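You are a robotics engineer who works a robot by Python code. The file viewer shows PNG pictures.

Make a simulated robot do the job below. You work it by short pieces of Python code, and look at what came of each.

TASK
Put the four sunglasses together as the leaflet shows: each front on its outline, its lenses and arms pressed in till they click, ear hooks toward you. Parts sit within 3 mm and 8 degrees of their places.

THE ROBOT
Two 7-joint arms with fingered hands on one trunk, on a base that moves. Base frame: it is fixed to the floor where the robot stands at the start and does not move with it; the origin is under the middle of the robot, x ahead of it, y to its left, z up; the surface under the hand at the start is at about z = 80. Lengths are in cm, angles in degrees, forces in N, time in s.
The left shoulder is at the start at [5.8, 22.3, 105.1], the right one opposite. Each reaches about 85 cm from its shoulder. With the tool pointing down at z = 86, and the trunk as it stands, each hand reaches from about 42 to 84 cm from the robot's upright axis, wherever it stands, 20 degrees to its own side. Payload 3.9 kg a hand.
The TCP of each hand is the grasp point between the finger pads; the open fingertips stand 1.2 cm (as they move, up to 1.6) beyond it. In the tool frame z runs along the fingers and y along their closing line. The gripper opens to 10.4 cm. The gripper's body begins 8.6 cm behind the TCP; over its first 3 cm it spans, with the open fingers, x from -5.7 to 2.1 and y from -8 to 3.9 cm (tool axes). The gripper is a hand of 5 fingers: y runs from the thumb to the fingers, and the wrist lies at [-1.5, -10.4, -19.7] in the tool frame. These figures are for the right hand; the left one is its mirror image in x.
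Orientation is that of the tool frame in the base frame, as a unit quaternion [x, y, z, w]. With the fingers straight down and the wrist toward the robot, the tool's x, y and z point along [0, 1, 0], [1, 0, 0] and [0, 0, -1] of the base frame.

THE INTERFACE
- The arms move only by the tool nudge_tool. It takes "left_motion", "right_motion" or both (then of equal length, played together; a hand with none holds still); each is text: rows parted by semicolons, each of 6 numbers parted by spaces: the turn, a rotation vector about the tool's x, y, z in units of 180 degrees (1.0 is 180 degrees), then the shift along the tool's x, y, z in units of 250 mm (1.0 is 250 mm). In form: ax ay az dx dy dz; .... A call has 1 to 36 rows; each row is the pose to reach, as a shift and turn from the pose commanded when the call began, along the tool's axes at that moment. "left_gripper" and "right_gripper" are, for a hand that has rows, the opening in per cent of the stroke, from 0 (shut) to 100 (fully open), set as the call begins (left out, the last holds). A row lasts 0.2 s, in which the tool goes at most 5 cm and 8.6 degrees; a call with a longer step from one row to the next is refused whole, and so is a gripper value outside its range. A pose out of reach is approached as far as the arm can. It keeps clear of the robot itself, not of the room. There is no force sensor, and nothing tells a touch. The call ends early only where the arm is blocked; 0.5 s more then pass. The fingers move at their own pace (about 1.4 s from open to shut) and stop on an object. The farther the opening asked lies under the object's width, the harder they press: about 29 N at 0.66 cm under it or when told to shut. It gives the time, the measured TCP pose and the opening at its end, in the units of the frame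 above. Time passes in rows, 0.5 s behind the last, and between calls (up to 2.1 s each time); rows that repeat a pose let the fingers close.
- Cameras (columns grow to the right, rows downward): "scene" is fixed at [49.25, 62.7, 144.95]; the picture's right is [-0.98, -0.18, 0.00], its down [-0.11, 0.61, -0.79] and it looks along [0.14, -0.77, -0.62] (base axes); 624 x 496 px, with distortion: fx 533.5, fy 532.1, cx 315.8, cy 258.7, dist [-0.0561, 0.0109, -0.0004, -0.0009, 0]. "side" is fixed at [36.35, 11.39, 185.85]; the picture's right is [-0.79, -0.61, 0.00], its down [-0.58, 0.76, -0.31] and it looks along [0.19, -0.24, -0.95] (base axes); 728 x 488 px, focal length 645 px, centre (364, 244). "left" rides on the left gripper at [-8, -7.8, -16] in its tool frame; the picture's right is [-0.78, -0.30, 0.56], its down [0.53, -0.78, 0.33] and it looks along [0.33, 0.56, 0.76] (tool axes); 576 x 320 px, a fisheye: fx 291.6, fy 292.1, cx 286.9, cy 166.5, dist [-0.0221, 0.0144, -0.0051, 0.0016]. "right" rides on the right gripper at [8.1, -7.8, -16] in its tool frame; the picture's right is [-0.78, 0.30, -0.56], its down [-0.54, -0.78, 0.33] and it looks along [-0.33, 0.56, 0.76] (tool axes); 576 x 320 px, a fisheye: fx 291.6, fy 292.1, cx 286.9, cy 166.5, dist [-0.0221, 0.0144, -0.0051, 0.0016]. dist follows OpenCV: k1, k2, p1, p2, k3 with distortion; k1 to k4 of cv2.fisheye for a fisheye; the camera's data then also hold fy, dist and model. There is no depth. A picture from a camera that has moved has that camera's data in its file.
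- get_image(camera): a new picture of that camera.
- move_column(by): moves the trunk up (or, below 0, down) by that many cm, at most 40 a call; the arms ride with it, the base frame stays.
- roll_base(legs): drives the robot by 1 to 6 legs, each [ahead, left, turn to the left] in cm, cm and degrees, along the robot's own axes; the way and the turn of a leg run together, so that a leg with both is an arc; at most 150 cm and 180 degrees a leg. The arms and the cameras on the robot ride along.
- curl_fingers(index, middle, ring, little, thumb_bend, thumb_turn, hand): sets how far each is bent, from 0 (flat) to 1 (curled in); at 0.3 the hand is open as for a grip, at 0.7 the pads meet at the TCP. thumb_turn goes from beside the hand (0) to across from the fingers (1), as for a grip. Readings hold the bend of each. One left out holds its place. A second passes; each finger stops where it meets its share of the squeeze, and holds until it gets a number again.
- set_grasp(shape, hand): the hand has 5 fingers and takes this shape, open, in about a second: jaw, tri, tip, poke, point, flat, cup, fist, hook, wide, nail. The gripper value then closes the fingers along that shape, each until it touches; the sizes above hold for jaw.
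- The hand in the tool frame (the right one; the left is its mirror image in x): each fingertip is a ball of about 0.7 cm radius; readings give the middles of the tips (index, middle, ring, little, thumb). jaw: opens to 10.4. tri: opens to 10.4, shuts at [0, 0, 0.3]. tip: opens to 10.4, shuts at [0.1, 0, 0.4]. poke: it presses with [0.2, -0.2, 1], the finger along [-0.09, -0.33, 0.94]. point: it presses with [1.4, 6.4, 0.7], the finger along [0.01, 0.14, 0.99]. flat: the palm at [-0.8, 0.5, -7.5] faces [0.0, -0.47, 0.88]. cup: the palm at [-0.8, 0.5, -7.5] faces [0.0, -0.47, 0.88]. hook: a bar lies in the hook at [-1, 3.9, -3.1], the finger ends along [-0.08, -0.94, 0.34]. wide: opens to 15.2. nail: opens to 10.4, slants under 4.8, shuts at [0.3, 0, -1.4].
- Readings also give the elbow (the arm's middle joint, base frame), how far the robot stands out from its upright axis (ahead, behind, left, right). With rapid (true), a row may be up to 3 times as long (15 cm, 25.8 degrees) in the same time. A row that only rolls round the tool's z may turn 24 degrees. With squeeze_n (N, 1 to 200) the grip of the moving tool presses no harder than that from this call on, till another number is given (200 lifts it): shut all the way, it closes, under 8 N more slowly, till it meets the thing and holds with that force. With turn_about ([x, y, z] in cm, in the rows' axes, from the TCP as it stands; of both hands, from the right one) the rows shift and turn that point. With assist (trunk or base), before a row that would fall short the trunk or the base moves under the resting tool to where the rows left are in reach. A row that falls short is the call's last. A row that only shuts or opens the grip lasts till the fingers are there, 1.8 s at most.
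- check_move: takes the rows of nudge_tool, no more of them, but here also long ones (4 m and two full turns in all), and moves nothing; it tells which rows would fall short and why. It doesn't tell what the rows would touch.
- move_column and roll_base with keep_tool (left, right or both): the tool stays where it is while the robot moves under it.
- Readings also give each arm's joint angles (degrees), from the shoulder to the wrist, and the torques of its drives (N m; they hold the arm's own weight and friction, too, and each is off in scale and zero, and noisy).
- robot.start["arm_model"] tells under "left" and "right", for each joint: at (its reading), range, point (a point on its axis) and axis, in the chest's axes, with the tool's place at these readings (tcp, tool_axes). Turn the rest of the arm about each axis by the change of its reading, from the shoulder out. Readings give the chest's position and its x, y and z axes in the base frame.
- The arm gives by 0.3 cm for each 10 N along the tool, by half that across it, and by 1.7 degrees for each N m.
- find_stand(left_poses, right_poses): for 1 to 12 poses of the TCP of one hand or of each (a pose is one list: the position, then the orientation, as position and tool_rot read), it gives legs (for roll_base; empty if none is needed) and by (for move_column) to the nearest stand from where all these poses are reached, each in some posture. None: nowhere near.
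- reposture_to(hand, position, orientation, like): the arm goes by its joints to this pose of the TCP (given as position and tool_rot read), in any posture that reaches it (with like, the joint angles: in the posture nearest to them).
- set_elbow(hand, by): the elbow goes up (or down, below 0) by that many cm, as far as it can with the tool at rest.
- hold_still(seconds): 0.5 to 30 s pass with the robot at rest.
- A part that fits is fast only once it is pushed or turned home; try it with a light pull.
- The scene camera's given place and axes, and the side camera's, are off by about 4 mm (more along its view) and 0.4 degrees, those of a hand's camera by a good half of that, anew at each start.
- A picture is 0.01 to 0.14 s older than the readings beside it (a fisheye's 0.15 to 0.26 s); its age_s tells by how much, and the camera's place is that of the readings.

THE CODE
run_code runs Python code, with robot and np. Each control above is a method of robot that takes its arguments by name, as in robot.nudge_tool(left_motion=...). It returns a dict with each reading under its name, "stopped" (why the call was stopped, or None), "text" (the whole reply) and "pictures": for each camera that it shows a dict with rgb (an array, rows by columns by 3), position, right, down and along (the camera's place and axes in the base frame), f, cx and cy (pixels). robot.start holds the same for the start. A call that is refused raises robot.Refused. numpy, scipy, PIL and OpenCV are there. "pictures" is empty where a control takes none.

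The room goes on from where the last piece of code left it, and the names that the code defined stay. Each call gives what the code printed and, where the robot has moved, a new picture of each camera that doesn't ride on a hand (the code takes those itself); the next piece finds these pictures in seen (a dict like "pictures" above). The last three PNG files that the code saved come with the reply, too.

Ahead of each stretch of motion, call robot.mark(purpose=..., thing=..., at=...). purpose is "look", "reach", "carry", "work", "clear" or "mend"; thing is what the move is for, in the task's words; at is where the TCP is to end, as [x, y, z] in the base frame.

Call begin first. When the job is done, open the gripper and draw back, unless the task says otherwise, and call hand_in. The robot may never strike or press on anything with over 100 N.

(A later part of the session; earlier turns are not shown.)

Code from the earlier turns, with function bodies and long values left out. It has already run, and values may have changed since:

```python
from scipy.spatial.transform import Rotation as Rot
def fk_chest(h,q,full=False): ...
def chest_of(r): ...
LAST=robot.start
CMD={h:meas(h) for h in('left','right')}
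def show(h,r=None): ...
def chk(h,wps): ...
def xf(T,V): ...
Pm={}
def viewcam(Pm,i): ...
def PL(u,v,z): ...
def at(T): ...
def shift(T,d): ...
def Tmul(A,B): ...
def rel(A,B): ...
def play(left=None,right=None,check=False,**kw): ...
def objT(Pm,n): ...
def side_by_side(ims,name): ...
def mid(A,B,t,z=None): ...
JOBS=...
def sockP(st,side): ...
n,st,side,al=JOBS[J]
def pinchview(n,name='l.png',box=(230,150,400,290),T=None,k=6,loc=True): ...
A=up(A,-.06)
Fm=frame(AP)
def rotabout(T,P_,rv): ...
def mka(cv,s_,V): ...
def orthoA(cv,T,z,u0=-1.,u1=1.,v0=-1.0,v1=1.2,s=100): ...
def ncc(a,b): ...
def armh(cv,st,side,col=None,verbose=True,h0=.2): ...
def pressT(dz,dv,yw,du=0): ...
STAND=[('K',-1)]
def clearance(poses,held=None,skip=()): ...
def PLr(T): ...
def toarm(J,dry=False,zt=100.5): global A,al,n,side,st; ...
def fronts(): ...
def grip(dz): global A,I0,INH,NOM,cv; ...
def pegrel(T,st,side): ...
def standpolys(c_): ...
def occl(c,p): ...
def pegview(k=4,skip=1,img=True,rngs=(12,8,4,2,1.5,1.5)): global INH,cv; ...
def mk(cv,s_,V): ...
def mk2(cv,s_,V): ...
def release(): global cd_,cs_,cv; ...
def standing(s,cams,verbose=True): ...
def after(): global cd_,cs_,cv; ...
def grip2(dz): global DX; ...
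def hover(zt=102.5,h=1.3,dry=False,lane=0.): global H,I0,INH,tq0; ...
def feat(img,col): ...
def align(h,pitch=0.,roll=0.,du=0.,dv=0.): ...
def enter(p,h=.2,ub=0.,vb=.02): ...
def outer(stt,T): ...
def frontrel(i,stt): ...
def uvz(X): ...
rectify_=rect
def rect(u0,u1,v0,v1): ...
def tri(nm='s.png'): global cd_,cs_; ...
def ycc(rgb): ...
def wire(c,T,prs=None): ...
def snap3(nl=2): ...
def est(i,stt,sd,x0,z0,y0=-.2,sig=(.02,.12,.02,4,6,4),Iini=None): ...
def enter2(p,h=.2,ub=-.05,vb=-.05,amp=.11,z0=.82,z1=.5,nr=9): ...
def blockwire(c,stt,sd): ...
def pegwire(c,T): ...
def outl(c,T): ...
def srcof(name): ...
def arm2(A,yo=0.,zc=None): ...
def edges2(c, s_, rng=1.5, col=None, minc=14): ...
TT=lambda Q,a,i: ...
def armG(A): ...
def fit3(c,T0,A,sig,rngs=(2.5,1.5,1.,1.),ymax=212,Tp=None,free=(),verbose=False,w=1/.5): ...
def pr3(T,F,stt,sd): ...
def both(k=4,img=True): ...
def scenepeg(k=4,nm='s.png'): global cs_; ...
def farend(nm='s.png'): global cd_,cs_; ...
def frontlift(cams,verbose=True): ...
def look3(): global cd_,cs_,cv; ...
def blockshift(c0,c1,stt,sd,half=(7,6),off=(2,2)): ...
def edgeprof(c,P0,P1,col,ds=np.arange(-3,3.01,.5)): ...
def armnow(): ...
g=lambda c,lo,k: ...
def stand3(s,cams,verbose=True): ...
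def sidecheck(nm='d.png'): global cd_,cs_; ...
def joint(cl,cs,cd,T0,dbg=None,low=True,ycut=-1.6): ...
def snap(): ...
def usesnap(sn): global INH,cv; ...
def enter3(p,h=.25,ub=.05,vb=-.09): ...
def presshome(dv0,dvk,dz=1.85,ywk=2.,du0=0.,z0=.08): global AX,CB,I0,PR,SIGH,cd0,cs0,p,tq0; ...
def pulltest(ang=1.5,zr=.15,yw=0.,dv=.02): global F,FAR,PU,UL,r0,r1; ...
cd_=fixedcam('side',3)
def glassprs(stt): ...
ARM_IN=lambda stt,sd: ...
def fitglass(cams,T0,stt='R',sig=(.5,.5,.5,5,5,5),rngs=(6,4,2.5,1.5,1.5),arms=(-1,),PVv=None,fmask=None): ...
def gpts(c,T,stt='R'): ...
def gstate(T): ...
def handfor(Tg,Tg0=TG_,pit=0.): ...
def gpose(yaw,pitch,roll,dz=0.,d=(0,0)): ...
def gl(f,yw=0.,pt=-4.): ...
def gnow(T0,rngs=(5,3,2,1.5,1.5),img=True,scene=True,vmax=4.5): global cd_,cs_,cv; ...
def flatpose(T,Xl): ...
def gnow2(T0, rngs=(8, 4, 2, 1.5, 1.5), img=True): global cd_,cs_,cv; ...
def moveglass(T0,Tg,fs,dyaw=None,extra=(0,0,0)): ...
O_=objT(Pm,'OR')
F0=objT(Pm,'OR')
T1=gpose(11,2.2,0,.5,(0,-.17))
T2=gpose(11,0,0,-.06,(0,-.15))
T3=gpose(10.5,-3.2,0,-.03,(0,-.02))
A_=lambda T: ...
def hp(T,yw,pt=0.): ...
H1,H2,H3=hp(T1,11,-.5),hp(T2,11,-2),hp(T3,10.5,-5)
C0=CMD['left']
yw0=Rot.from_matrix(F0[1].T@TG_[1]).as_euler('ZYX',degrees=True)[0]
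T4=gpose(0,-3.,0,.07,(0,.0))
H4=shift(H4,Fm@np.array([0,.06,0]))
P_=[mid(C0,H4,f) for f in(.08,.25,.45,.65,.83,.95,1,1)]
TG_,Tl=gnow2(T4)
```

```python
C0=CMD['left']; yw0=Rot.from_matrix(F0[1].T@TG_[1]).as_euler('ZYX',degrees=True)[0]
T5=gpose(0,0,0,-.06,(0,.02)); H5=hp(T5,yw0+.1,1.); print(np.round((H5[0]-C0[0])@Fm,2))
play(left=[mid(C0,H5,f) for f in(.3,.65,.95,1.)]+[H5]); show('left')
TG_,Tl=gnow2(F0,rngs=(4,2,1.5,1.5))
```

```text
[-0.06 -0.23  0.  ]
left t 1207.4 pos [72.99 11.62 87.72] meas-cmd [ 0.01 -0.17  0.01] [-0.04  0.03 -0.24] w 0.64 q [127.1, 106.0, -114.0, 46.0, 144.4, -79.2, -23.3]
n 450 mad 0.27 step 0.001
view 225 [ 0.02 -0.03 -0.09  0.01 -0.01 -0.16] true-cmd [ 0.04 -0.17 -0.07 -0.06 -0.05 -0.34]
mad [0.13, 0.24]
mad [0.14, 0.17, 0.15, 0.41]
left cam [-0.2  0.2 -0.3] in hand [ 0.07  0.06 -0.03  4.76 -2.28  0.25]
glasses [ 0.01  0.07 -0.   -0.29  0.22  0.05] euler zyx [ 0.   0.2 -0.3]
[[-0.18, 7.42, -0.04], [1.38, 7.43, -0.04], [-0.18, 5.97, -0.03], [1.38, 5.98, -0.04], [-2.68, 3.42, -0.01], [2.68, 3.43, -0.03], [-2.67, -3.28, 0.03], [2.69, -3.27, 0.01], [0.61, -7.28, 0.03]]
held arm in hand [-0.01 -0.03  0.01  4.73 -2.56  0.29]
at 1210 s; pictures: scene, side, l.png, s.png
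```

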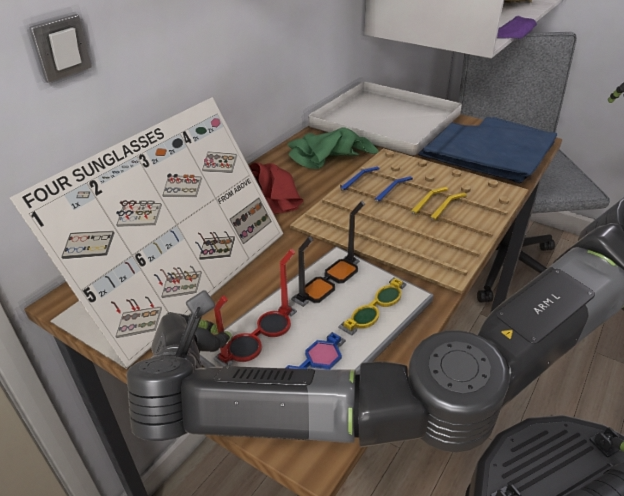

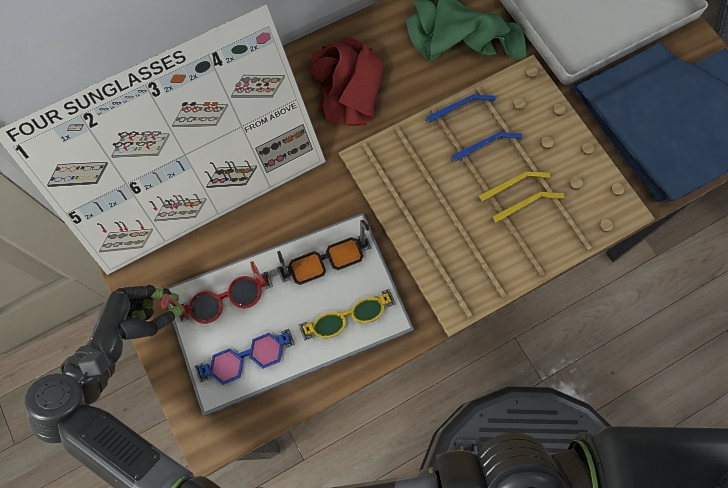

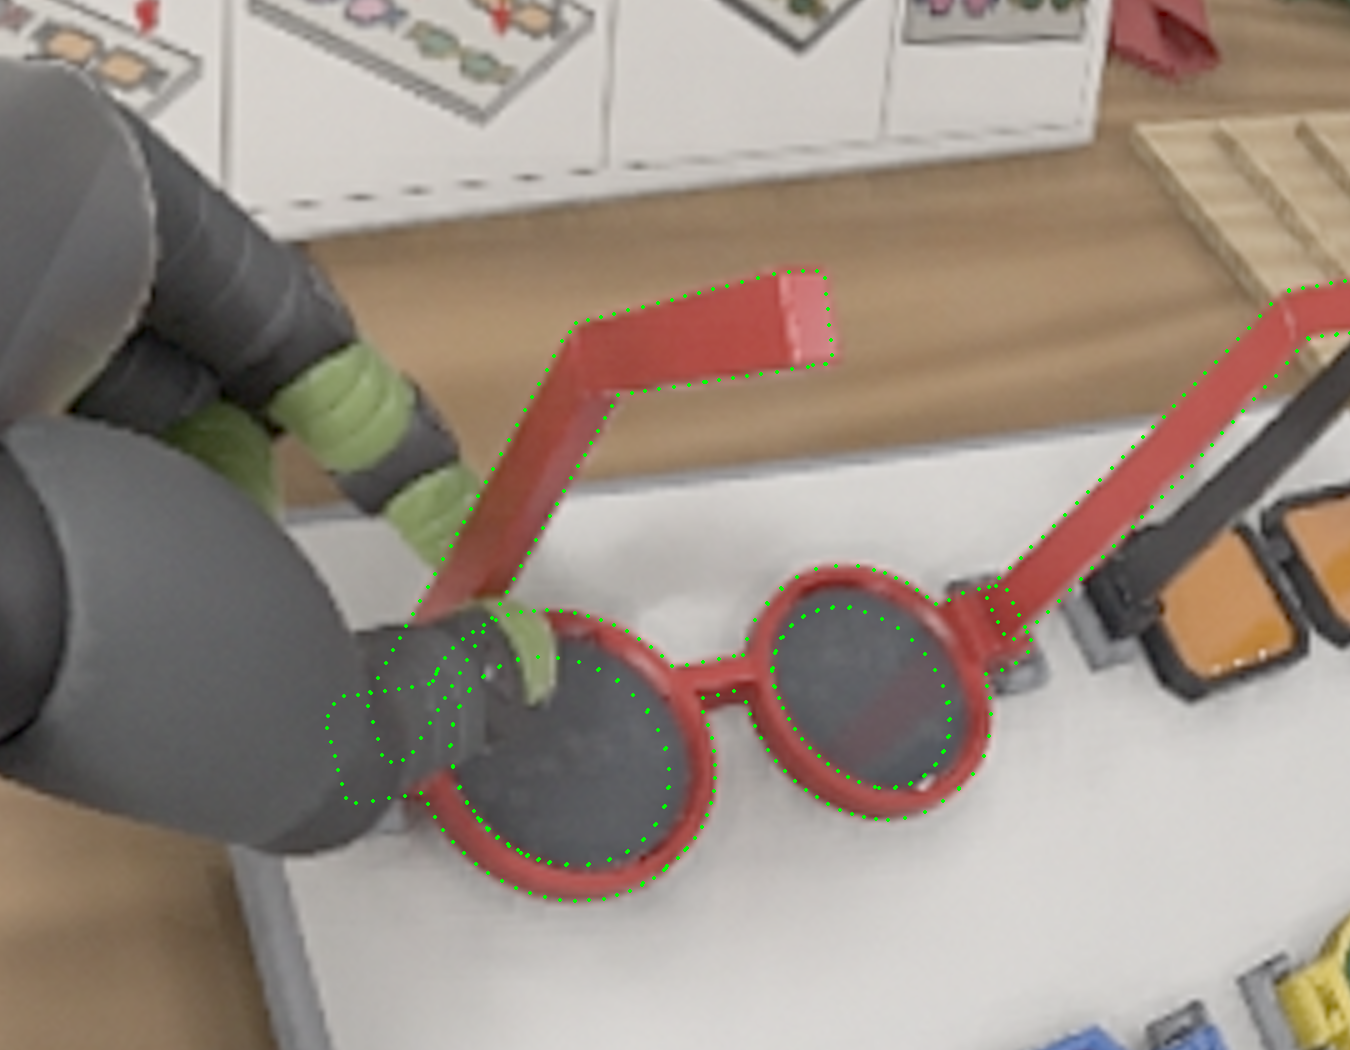

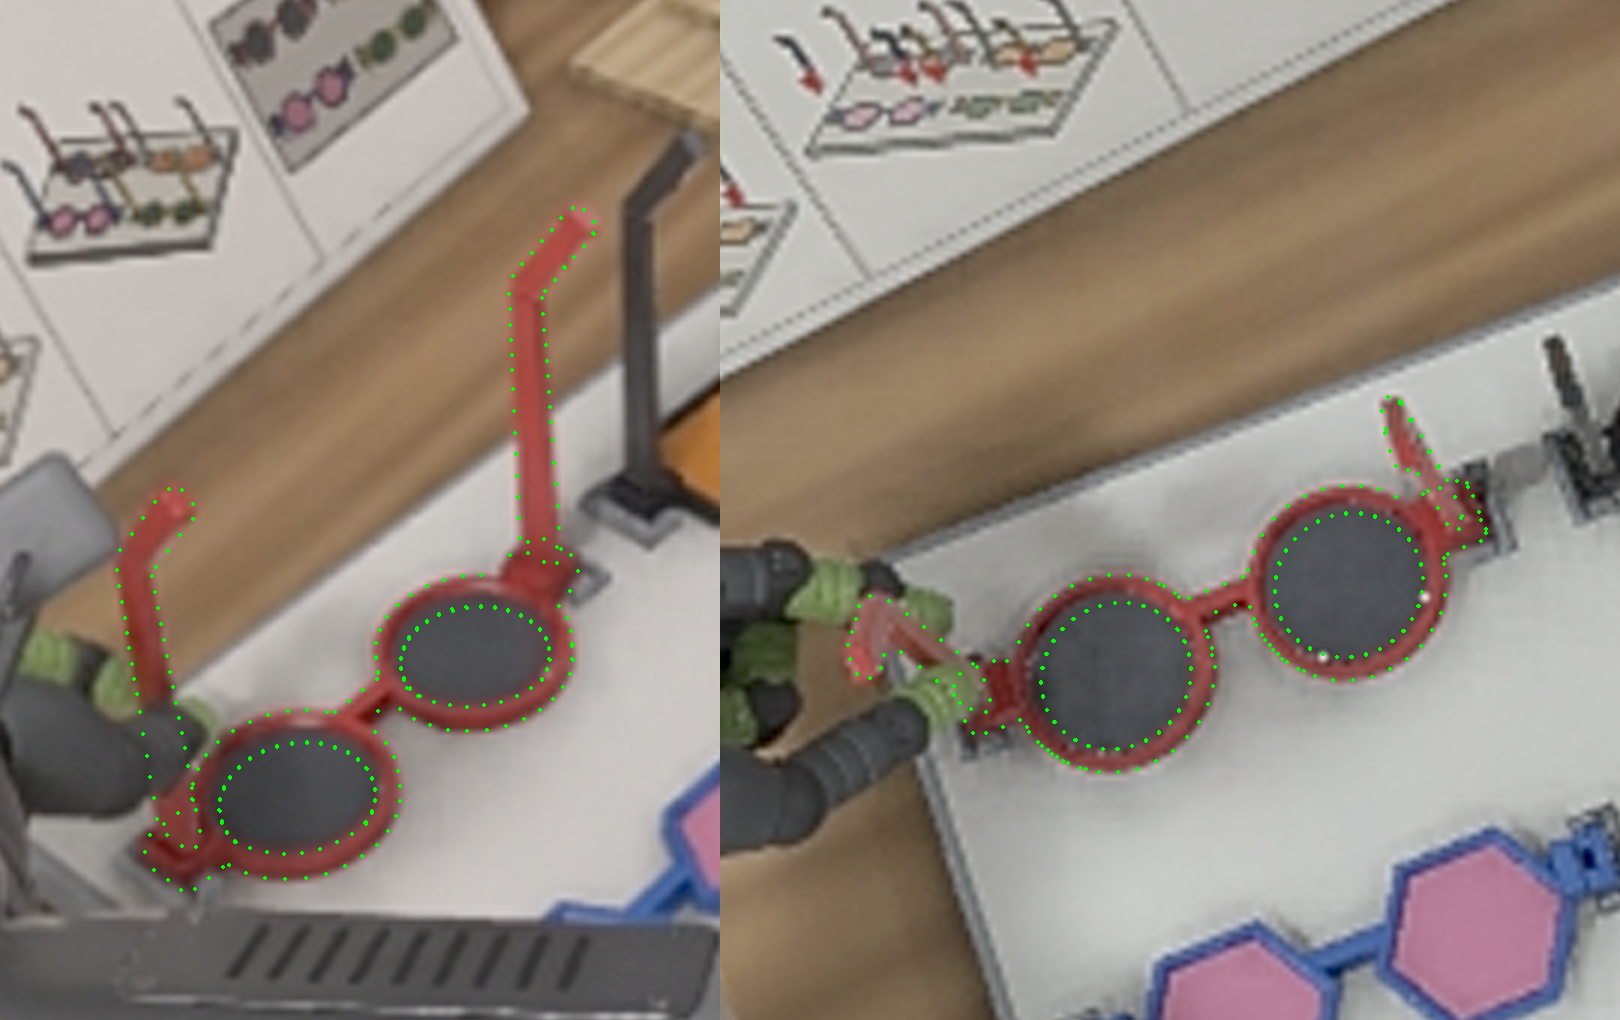

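```python
for n in ['release','after','toarm','pinchview','grip2','hover','both','enter3','presshome','pulltest','clearance']:
    try:
        r=srcof(n)
        if r: print(r)
    except Exception as e:
        print(n,'ERR',e)
    print('-----')
```

```text
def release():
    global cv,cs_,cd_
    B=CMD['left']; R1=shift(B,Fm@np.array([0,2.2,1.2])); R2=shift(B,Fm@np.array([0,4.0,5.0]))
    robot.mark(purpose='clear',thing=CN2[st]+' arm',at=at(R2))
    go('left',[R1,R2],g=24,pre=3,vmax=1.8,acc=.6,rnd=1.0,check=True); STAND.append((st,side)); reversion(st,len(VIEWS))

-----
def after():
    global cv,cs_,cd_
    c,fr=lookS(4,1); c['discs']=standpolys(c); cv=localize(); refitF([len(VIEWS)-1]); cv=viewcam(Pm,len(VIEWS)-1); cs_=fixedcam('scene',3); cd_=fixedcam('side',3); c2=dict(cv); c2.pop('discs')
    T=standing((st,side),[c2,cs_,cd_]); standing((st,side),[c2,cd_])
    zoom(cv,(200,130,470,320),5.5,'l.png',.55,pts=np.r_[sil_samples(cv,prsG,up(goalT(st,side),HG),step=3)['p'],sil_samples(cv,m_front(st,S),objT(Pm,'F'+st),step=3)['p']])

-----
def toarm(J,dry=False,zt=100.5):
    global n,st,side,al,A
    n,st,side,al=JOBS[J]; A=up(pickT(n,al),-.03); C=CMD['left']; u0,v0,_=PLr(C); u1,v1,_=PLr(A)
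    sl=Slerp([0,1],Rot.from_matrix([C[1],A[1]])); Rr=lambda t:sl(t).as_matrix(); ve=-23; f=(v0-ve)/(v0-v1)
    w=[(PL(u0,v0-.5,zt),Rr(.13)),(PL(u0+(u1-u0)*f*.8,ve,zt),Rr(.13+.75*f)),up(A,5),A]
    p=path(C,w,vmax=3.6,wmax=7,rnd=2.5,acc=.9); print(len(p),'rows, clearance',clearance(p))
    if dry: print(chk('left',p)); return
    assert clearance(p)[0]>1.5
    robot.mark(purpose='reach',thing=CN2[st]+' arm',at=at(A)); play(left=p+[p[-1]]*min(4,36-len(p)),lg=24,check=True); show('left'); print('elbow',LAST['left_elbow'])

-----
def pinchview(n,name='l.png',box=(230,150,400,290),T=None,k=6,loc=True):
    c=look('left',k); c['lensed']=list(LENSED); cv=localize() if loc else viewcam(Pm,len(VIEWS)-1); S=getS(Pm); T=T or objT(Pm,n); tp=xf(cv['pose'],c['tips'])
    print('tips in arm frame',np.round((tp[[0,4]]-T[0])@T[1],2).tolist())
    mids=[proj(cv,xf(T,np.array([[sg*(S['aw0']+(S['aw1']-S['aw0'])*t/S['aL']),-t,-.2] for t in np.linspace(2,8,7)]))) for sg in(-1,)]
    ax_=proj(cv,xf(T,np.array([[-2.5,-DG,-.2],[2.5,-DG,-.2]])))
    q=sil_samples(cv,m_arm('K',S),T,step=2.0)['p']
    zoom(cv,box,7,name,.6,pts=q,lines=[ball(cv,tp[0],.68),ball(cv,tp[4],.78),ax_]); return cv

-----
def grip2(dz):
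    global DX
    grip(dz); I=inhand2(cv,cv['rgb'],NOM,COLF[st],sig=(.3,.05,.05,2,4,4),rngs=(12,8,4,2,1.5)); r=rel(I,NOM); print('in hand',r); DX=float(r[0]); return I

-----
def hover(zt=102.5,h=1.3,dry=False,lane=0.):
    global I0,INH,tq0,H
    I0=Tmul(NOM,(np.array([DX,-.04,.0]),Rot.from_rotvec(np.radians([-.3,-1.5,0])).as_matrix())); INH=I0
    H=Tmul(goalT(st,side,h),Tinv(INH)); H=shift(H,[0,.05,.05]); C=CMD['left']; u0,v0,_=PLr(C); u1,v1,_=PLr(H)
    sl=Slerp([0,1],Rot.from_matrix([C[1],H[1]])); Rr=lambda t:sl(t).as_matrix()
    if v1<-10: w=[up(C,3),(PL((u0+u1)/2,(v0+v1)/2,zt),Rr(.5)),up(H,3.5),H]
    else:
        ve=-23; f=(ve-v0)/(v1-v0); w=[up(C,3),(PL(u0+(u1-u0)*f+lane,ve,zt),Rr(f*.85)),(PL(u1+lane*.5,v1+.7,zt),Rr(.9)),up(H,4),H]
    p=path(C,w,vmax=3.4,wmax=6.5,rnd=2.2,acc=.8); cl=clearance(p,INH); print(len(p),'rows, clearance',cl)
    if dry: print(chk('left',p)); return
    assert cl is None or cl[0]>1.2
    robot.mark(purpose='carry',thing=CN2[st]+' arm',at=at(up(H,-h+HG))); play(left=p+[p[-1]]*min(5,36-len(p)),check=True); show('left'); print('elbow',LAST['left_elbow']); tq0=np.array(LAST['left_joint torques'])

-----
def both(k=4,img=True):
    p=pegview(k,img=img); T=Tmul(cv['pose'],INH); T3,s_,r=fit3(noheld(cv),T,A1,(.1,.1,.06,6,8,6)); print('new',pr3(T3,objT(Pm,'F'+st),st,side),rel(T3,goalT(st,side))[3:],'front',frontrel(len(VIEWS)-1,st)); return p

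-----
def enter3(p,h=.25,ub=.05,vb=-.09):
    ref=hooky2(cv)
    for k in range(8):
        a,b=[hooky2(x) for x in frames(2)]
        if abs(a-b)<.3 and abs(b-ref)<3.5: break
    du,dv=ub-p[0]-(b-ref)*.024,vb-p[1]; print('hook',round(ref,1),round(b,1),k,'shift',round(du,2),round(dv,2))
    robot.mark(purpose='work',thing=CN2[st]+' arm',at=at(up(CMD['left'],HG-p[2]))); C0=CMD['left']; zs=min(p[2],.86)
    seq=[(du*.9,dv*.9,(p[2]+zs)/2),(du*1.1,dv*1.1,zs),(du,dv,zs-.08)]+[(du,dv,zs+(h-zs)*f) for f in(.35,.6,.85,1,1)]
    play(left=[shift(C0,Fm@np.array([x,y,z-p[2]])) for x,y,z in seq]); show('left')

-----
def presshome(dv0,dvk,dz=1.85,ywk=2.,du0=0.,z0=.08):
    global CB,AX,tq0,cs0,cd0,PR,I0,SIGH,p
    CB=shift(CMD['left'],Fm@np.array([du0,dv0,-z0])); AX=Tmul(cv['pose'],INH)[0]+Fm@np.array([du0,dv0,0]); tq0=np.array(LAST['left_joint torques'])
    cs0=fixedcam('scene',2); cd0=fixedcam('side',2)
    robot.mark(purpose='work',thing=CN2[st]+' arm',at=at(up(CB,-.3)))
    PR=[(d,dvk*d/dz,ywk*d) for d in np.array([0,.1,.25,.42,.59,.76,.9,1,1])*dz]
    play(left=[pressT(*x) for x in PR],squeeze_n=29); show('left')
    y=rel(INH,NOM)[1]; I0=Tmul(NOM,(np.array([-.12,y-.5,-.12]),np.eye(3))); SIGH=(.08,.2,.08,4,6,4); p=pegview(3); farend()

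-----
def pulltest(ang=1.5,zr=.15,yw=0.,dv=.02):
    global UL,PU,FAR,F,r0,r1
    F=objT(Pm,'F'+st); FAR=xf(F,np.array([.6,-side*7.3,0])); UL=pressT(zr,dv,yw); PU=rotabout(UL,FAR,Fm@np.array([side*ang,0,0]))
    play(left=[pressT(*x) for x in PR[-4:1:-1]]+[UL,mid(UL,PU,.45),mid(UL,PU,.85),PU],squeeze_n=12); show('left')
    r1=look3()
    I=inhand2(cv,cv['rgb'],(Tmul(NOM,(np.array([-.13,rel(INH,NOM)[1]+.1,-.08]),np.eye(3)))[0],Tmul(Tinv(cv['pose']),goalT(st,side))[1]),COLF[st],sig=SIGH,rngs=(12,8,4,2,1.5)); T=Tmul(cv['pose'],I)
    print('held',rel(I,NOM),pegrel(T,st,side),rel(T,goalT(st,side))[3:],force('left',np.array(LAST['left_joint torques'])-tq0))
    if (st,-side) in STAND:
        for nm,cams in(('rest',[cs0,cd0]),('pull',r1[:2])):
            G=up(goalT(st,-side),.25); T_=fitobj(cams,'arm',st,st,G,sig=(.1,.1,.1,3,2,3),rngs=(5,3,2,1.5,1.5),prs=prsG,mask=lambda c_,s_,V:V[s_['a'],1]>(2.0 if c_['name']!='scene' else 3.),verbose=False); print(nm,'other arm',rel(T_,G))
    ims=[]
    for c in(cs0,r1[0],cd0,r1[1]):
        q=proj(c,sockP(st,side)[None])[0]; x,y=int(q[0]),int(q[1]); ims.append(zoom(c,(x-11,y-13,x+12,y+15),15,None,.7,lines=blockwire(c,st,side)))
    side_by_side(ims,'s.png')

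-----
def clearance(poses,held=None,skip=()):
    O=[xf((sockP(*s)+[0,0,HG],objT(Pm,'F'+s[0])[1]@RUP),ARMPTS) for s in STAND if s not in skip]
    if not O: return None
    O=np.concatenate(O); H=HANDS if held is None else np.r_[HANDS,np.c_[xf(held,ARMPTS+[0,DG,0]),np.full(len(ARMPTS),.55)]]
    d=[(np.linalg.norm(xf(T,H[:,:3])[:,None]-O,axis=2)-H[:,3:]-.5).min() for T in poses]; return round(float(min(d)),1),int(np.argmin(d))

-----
at 1210 s; pictures: none, as the robot has not moved
```

```python
for n in ['go','chk','play','path','grip','pickT','goalT','pressT','PL','PLr','standing','stand3','fronts','farend','look3','pegview','hooky2','snap','joint','usesnap','force']:
    try:
        r=srcof(n)
        if r: print(r)
    except Exception as e:
        print(n,'ERR',e)
    print('-----')
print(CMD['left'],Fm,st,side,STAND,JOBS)
B=CMD['left']; R1=shift(B,Fm@np.array([0,2.2,1.2])); R2=shift(B,Fm@np.array([0,4.0,5.0]))
print(chk('left',[R1,R2]))
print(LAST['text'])
```

```text
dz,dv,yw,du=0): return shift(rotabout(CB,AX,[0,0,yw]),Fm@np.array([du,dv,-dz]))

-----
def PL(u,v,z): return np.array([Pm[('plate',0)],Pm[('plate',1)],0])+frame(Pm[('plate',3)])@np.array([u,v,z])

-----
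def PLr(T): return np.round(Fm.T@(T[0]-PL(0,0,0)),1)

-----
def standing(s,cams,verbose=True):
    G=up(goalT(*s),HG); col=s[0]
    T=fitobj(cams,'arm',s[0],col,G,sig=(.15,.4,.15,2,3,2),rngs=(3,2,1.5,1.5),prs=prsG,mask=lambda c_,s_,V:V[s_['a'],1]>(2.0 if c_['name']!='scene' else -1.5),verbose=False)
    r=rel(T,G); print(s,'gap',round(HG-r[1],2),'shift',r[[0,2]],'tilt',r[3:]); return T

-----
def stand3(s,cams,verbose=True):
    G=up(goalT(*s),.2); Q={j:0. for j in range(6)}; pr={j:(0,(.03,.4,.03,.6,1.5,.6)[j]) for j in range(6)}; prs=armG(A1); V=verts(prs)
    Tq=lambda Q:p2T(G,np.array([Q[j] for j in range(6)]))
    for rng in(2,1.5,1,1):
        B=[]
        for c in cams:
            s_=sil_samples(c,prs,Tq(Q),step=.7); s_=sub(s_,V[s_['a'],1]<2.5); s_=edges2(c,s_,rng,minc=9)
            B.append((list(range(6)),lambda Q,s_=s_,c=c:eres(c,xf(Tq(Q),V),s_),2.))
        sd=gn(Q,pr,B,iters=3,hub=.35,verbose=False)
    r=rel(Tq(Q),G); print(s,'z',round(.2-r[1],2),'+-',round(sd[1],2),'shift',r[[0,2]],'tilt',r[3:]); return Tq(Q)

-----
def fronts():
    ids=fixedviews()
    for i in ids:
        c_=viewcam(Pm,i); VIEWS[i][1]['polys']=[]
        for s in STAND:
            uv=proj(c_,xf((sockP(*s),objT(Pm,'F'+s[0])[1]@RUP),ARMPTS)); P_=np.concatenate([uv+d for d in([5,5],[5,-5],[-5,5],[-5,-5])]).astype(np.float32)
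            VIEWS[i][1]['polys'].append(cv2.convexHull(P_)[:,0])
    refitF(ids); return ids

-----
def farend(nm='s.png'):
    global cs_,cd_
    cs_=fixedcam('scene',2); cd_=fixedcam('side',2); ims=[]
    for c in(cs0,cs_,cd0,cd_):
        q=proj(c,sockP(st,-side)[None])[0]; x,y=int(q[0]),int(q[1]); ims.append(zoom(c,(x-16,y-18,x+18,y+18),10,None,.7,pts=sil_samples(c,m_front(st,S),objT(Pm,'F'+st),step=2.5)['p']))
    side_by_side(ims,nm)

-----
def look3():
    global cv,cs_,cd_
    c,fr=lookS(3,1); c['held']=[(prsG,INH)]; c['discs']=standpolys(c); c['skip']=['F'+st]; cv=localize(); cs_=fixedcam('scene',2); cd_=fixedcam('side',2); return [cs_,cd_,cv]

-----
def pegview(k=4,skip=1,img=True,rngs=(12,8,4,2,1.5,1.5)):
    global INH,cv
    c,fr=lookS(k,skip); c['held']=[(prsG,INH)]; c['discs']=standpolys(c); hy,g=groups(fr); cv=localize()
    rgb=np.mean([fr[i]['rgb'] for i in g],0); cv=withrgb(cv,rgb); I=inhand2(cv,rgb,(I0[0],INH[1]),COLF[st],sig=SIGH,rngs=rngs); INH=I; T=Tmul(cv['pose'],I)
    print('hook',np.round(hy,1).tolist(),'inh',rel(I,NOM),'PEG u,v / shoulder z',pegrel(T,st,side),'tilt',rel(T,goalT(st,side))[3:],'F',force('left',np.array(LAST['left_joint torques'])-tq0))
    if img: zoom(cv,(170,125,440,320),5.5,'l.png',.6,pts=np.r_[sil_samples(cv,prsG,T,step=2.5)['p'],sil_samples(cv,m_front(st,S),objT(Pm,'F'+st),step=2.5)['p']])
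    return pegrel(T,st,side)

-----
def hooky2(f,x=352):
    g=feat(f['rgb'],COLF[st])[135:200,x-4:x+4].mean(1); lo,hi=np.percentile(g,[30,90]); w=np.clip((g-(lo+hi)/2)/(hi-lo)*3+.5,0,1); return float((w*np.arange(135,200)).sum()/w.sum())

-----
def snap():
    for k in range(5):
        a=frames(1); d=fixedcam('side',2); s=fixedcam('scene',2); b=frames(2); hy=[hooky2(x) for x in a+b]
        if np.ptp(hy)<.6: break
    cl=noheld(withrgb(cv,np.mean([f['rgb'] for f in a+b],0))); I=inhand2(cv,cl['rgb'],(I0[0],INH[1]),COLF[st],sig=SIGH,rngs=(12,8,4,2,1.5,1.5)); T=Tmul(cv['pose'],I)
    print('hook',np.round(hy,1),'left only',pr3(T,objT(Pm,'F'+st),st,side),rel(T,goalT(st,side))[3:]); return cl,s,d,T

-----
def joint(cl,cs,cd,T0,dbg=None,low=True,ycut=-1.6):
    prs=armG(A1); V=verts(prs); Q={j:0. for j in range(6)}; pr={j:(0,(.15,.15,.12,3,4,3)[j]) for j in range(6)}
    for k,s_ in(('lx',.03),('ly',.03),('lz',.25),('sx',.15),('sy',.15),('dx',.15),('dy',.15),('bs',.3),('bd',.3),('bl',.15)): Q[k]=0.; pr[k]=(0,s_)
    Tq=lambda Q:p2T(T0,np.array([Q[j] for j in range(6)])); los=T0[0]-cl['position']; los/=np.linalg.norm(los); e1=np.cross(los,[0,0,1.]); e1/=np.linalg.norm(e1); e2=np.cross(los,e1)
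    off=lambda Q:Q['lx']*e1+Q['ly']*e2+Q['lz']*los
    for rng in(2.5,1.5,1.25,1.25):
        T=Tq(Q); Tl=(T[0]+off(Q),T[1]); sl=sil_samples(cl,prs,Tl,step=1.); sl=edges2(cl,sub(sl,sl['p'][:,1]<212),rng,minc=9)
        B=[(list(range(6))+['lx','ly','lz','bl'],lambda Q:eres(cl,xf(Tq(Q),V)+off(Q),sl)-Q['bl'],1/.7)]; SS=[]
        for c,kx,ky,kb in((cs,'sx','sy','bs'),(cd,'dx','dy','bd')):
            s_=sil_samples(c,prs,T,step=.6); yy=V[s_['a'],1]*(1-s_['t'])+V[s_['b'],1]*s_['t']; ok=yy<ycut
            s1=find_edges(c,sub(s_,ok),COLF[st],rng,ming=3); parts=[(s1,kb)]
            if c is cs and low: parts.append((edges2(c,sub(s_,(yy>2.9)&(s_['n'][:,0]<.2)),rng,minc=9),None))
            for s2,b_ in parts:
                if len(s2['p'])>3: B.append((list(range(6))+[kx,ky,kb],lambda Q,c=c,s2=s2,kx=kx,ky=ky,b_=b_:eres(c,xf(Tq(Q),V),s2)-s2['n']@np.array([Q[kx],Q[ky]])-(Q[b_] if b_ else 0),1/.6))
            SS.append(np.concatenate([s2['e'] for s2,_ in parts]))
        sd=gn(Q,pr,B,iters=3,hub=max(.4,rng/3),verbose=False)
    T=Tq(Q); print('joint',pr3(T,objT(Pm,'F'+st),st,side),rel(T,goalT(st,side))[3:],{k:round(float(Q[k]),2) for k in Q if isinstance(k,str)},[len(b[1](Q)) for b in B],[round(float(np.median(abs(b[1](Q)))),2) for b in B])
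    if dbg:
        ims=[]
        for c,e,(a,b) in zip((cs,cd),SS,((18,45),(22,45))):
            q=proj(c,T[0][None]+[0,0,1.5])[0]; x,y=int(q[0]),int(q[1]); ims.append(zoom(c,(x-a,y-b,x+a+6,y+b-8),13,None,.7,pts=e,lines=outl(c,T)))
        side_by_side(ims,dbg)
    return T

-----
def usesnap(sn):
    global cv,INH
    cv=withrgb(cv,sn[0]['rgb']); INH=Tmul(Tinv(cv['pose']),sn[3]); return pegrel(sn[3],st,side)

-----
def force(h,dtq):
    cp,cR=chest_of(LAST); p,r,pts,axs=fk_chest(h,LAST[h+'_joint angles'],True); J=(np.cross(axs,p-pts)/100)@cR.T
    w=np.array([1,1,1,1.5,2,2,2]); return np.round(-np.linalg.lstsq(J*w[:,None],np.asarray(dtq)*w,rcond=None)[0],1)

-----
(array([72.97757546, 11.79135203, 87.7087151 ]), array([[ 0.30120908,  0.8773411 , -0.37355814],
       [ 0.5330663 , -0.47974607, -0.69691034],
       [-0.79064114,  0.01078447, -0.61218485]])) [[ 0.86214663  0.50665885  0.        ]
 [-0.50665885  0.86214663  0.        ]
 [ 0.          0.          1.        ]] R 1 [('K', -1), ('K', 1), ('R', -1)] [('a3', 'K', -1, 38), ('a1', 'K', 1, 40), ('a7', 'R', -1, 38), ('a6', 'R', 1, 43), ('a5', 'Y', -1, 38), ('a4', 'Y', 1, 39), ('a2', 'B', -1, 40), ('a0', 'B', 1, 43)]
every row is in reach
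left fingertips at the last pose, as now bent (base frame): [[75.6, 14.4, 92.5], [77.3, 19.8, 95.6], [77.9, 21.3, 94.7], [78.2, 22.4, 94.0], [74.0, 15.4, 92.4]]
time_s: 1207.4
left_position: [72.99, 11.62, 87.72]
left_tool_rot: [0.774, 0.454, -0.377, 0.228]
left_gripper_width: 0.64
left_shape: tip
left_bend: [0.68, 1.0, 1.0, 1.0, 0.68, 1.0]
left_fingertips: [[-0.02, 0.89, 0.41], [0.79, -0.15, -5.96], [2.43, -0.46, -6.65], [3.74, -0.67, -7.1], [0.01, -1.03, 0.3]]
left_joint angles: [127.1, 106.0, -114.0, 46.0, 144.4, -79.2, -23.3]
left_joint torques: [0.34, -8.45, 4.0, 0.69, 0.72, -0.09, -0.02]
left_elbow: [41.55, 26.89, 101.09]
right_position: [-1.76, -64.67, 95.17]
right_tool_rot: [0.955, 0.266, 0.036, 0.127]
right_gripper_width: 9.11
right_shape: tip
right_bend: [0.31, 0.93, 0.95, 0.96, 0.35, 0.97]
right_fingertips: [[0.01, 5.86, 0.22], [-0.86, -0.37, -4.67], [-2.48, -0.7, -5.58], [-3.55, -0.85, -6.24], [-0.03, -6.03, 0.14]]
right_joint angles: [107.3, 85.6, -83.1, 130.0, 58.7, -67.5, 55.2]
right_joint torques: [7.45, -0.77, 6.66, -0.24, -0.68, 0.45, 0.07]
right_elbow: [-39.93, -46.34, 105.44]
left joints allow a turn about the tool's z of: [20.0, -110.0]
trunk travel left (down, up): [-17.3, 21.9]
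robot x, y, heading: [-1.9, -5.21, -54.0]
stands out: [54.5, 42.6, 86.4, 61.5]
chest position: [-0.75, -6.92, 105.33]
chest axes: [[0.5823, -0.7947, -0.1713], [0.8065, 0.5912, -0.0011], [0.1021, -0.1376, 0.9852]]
at 1212 s; pictures: scene, side
```

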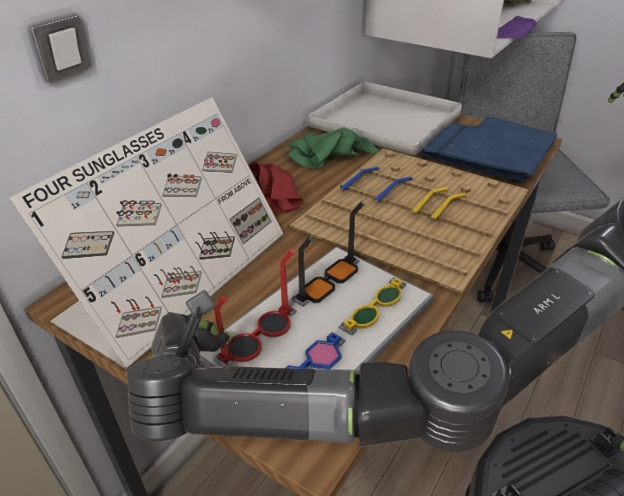

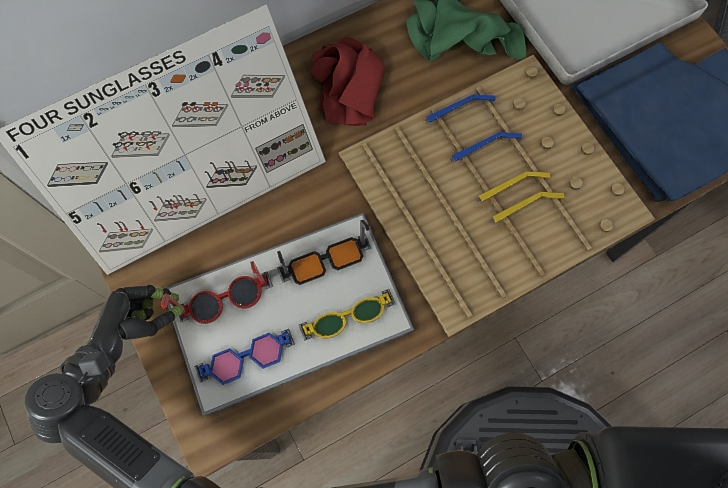

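```python
release(); show('left'); after()
```

```text
left t 1216.9 pos [74.97 15.21 92.47] meas-cmd [-0.03 -0.03 -0.24] [-0.09  0.12 -0.27] w 2.41 q [127.7, 94.0, -113.8, 19.6, 146.8, -94.3, -28.4]
left t 1216.9 pos [74.97 15.21 92.47] meas-cmd [-0.03 -0.03 -0.24] [-0.09  0.12 -0.27] w 2.41 q [127.7, 94.0, -113.8, 19.6, 146.8, -94.3, -28.4]
n 624 mad 0.301 step 0.002
view 226 [-0.03 -0.1  -0.16  0.09 -0.11 -0.04] true-cmd [-0.04 -0.13 -0.33 -0.02 -0.05 -0.28]
fronts {'R': [-0.05, 0.09, -0.16], 'K': [-0.04, -0.09, -0.22], 'B': [-0.11, -0.08, 0.31], 'Y': [-0.11, -0.02, -0.15]}
('R', 1) gap 0.31 shift [0.   0.03] tilt [-0.63 -0.05 -0.37]
('R', 1) gap 0.19 shift [0.02 0.01] tilt [ 0.02  0.02 -0.09]
at 1224 s; pictures: scene, side, l.png
```

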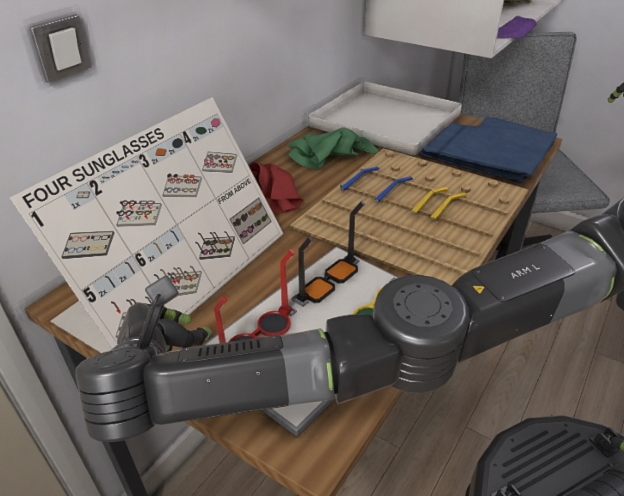

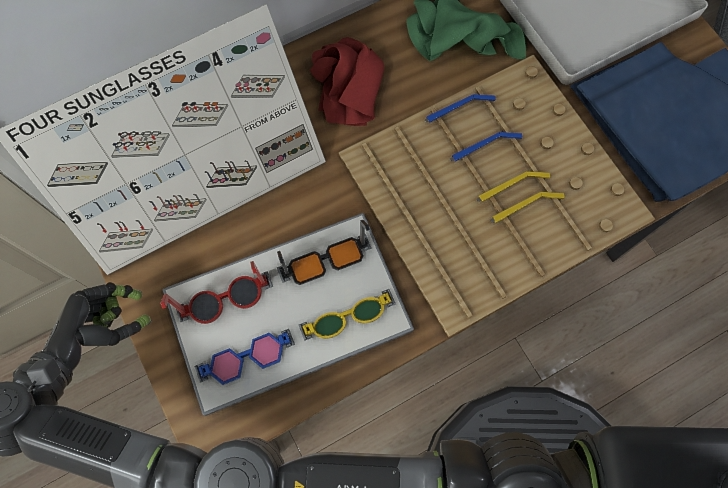

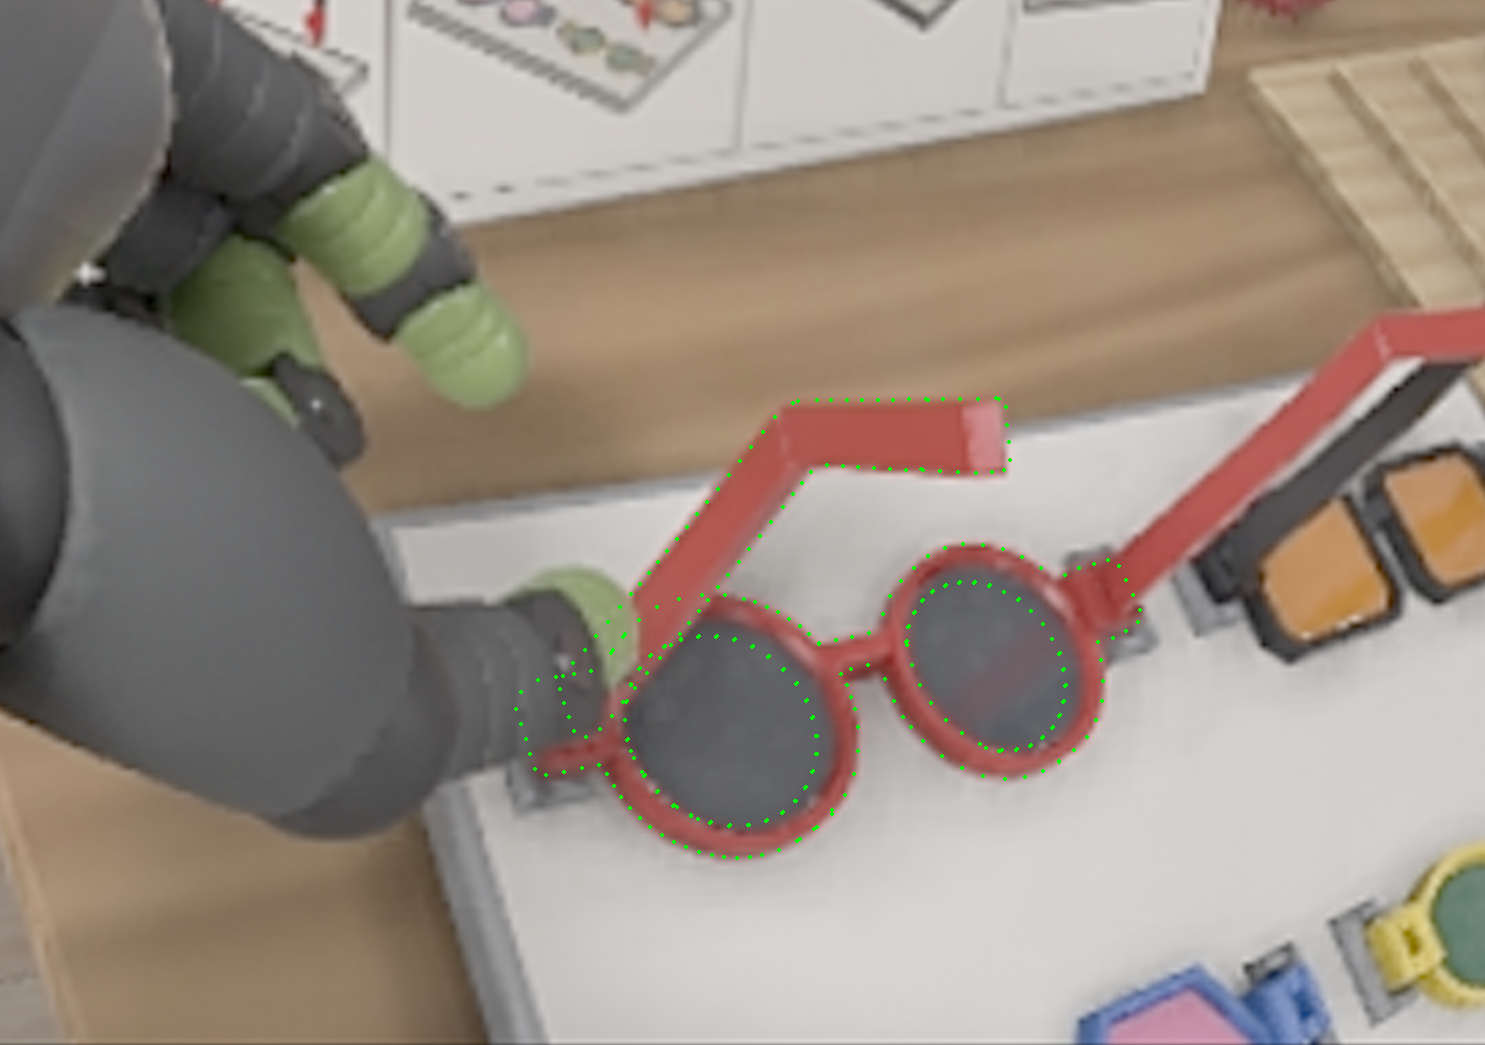

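```python
toarm(4,dry=True)
print(PLr(CMD['left']),PLr(A),STAND)
for s in [('K',-1),('K',1),('R',-1),('R',1),('Y',-1),('Y',1),('B',-1),('B',1)]: print(s,np.round(Fm.T@(sockP(*s)-PL(0,0,0)),1))
for n_ in ['go','chk','play','path','grip','pickT','goalT']:
    print(srcof(n_))
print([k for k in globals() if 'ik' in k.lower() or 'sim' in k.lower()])
```

```text
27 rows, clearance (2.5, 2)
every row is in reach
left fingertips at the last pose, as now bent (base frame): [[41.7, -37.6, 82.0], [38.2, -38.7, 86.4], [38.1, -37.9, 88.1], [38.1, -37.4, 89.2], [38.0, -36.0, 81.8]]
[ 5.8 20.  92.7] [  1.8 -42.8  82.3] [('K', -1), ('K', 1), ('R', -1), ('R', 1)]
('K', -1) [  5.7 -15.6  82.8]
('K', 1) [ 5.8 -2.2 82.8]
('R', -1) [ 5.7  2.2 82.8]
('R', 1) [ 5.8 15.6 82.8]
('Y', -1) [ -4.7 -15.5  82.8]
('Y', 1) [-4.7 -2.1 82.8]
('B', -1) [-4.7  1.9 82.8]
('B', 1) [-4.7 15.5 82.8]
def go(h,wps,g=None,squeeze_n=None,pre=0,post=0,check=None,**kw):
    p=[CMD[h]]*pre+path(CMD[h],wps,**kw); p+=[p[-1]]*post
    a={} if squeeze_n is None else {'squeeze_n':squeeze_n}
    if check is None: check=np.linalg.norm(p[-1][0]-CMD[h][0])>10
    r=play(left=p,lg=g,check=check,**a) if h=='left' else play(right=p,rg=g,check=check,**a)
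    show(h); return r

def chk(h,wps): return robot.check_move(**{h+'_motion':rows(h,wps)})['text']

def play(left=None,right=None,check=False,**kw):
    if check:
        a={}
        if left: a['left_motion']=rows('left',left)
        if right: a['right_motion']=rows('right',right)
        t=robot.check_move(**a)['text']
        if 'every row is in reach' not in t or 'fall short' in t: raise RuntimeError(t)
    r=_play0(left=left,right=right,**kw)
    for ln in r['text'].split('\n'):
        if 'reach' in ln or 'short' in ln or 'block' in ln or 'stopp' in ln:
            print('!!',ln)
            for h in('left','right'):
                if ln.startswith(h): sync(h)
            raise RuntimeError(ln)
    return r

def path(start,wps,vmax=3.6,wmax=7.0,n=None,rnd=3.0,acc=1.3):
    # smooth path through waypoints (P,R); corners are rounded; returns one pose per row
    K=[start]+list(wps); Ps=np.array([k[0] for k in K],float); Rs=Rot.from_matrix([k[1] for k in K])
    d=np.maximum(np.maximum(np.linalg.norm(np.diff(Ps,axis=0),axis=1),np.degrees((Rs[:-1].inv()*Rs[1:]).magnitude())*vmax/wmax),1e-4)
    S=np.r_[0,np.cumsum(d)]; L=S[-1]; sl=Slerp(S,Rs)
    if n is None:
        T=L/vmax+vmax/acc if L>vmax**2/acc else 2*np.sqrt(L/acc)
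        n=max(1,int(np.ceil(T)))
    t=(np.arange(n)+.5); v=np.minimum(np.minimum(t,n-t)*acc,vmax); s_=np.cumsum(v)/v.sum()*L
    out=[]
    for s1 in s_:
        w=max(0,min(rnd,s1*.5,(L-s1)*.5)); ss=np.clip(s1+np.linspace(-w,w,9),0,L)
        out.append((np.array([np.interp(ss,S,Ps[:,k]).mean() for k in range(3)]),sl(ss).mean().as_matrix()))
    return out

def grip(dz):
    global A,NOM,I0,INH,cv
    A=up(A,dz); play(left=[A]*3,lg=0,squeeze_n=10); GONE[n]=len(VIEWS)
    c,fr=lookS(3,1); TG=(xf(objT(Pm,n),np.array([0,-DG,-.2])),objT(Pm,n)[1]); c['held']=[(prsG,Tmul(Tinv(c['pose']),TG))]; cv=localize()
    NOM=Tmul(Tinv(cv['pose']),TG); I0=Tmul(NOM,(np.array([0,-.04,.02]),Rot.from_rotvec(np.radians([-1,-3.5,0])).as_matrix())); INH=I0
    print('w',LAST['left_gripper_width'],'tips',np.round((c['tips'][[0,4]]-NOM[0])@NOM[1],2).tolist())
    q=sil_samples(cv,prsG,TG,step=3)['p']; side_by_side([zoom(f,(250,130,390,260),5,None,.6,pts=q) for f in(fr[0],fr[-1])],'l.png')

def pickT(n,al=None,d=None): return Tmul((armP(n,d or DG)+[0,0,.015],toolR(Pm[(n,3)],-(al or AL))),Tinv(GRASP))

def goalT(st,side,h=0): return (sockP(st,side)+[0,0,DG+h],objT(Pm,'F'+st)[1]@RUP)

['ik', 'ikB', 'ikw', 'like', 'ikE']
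at 1227 s; pictures: scene, side
```

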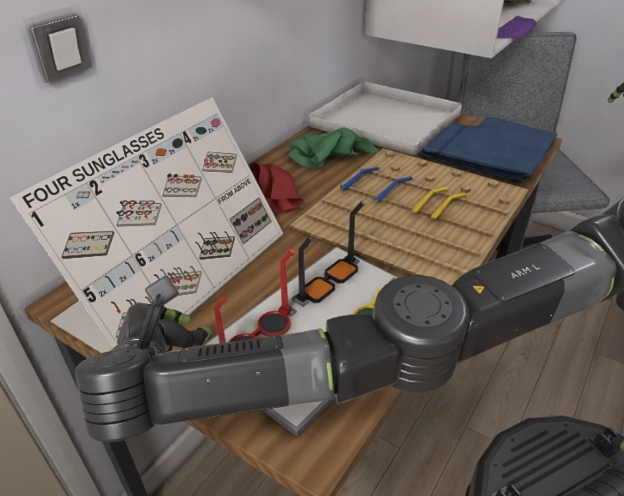

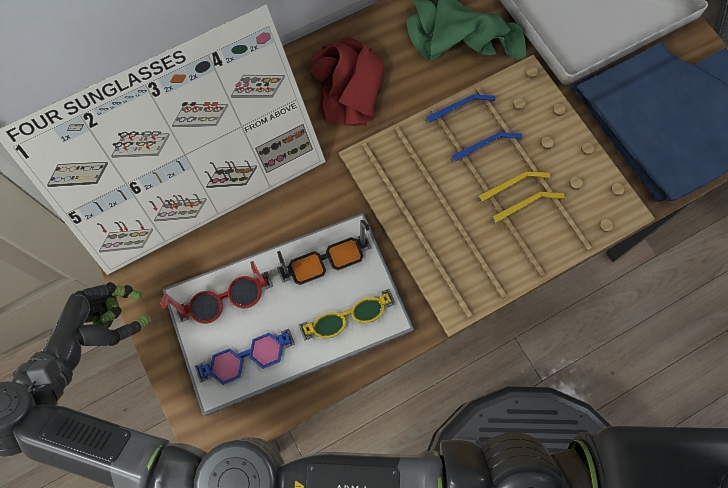

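```python
toarm(4); cv=pinchview(n,k=4); ids=fronts()
print('elbow uvz',np.round(Fm.T@(np.array(LAST['left_elbow'])-PL(0,0,0)),1))
p_,r_,pts_,axs_=fk_chest('left',LAST['left_joint angles'],True); cp,cR=chest_of(LAST); print(np.round((pts_@cR.T+cp-PL(0,0,0))@Fm,1))
```

```text
27 rows, clearance (2.5, 2)
left t 1234.9 pos [ 39.87 -36.99  82.25] meas-cmd [ 0.09 -0.09 -0.04] [ 0.21 -0.2   0.21] w 2.53 q [116.0, 7.6, -123.1, 93.7, 77.1, -105.8, 99.5]
elbow [40.38, -20.97, 112.63]
n 665 mad 0.228 step 0.002
view 227 [-0.15  0.02  0.05  0.03  0.08  0.04] true-cmd [-0.04 -0.02  0.07  0.19 -0.11  0.17]
tips in arm frame [[1.99, -4.5, -0.08], [-2.16, -4.46, -0.21]]
fronts {'R': [0.02, 0.07, 0.08], 'K': [-0.02, -0.04, -0.25], 'B': [0.03, -0.02, -0.05], 'Y': [-0.01, -0.01, -0.29]}
elbow uvz [ -5.8 -28.8 112.6]
[[-38.6 -25.1 104.8]
 [-35.9 -18.7 104.8]
 [-26.8 -21.2 107.5]
 [ -5.7 -28.8 112.9]
 [ -5.3 -37.6 108.4]
 [ -8.4 -55.   97.9]
 [ -5.2 -51.9  94.7]]
at 1242 s; pictures: scene, side, l.png
```

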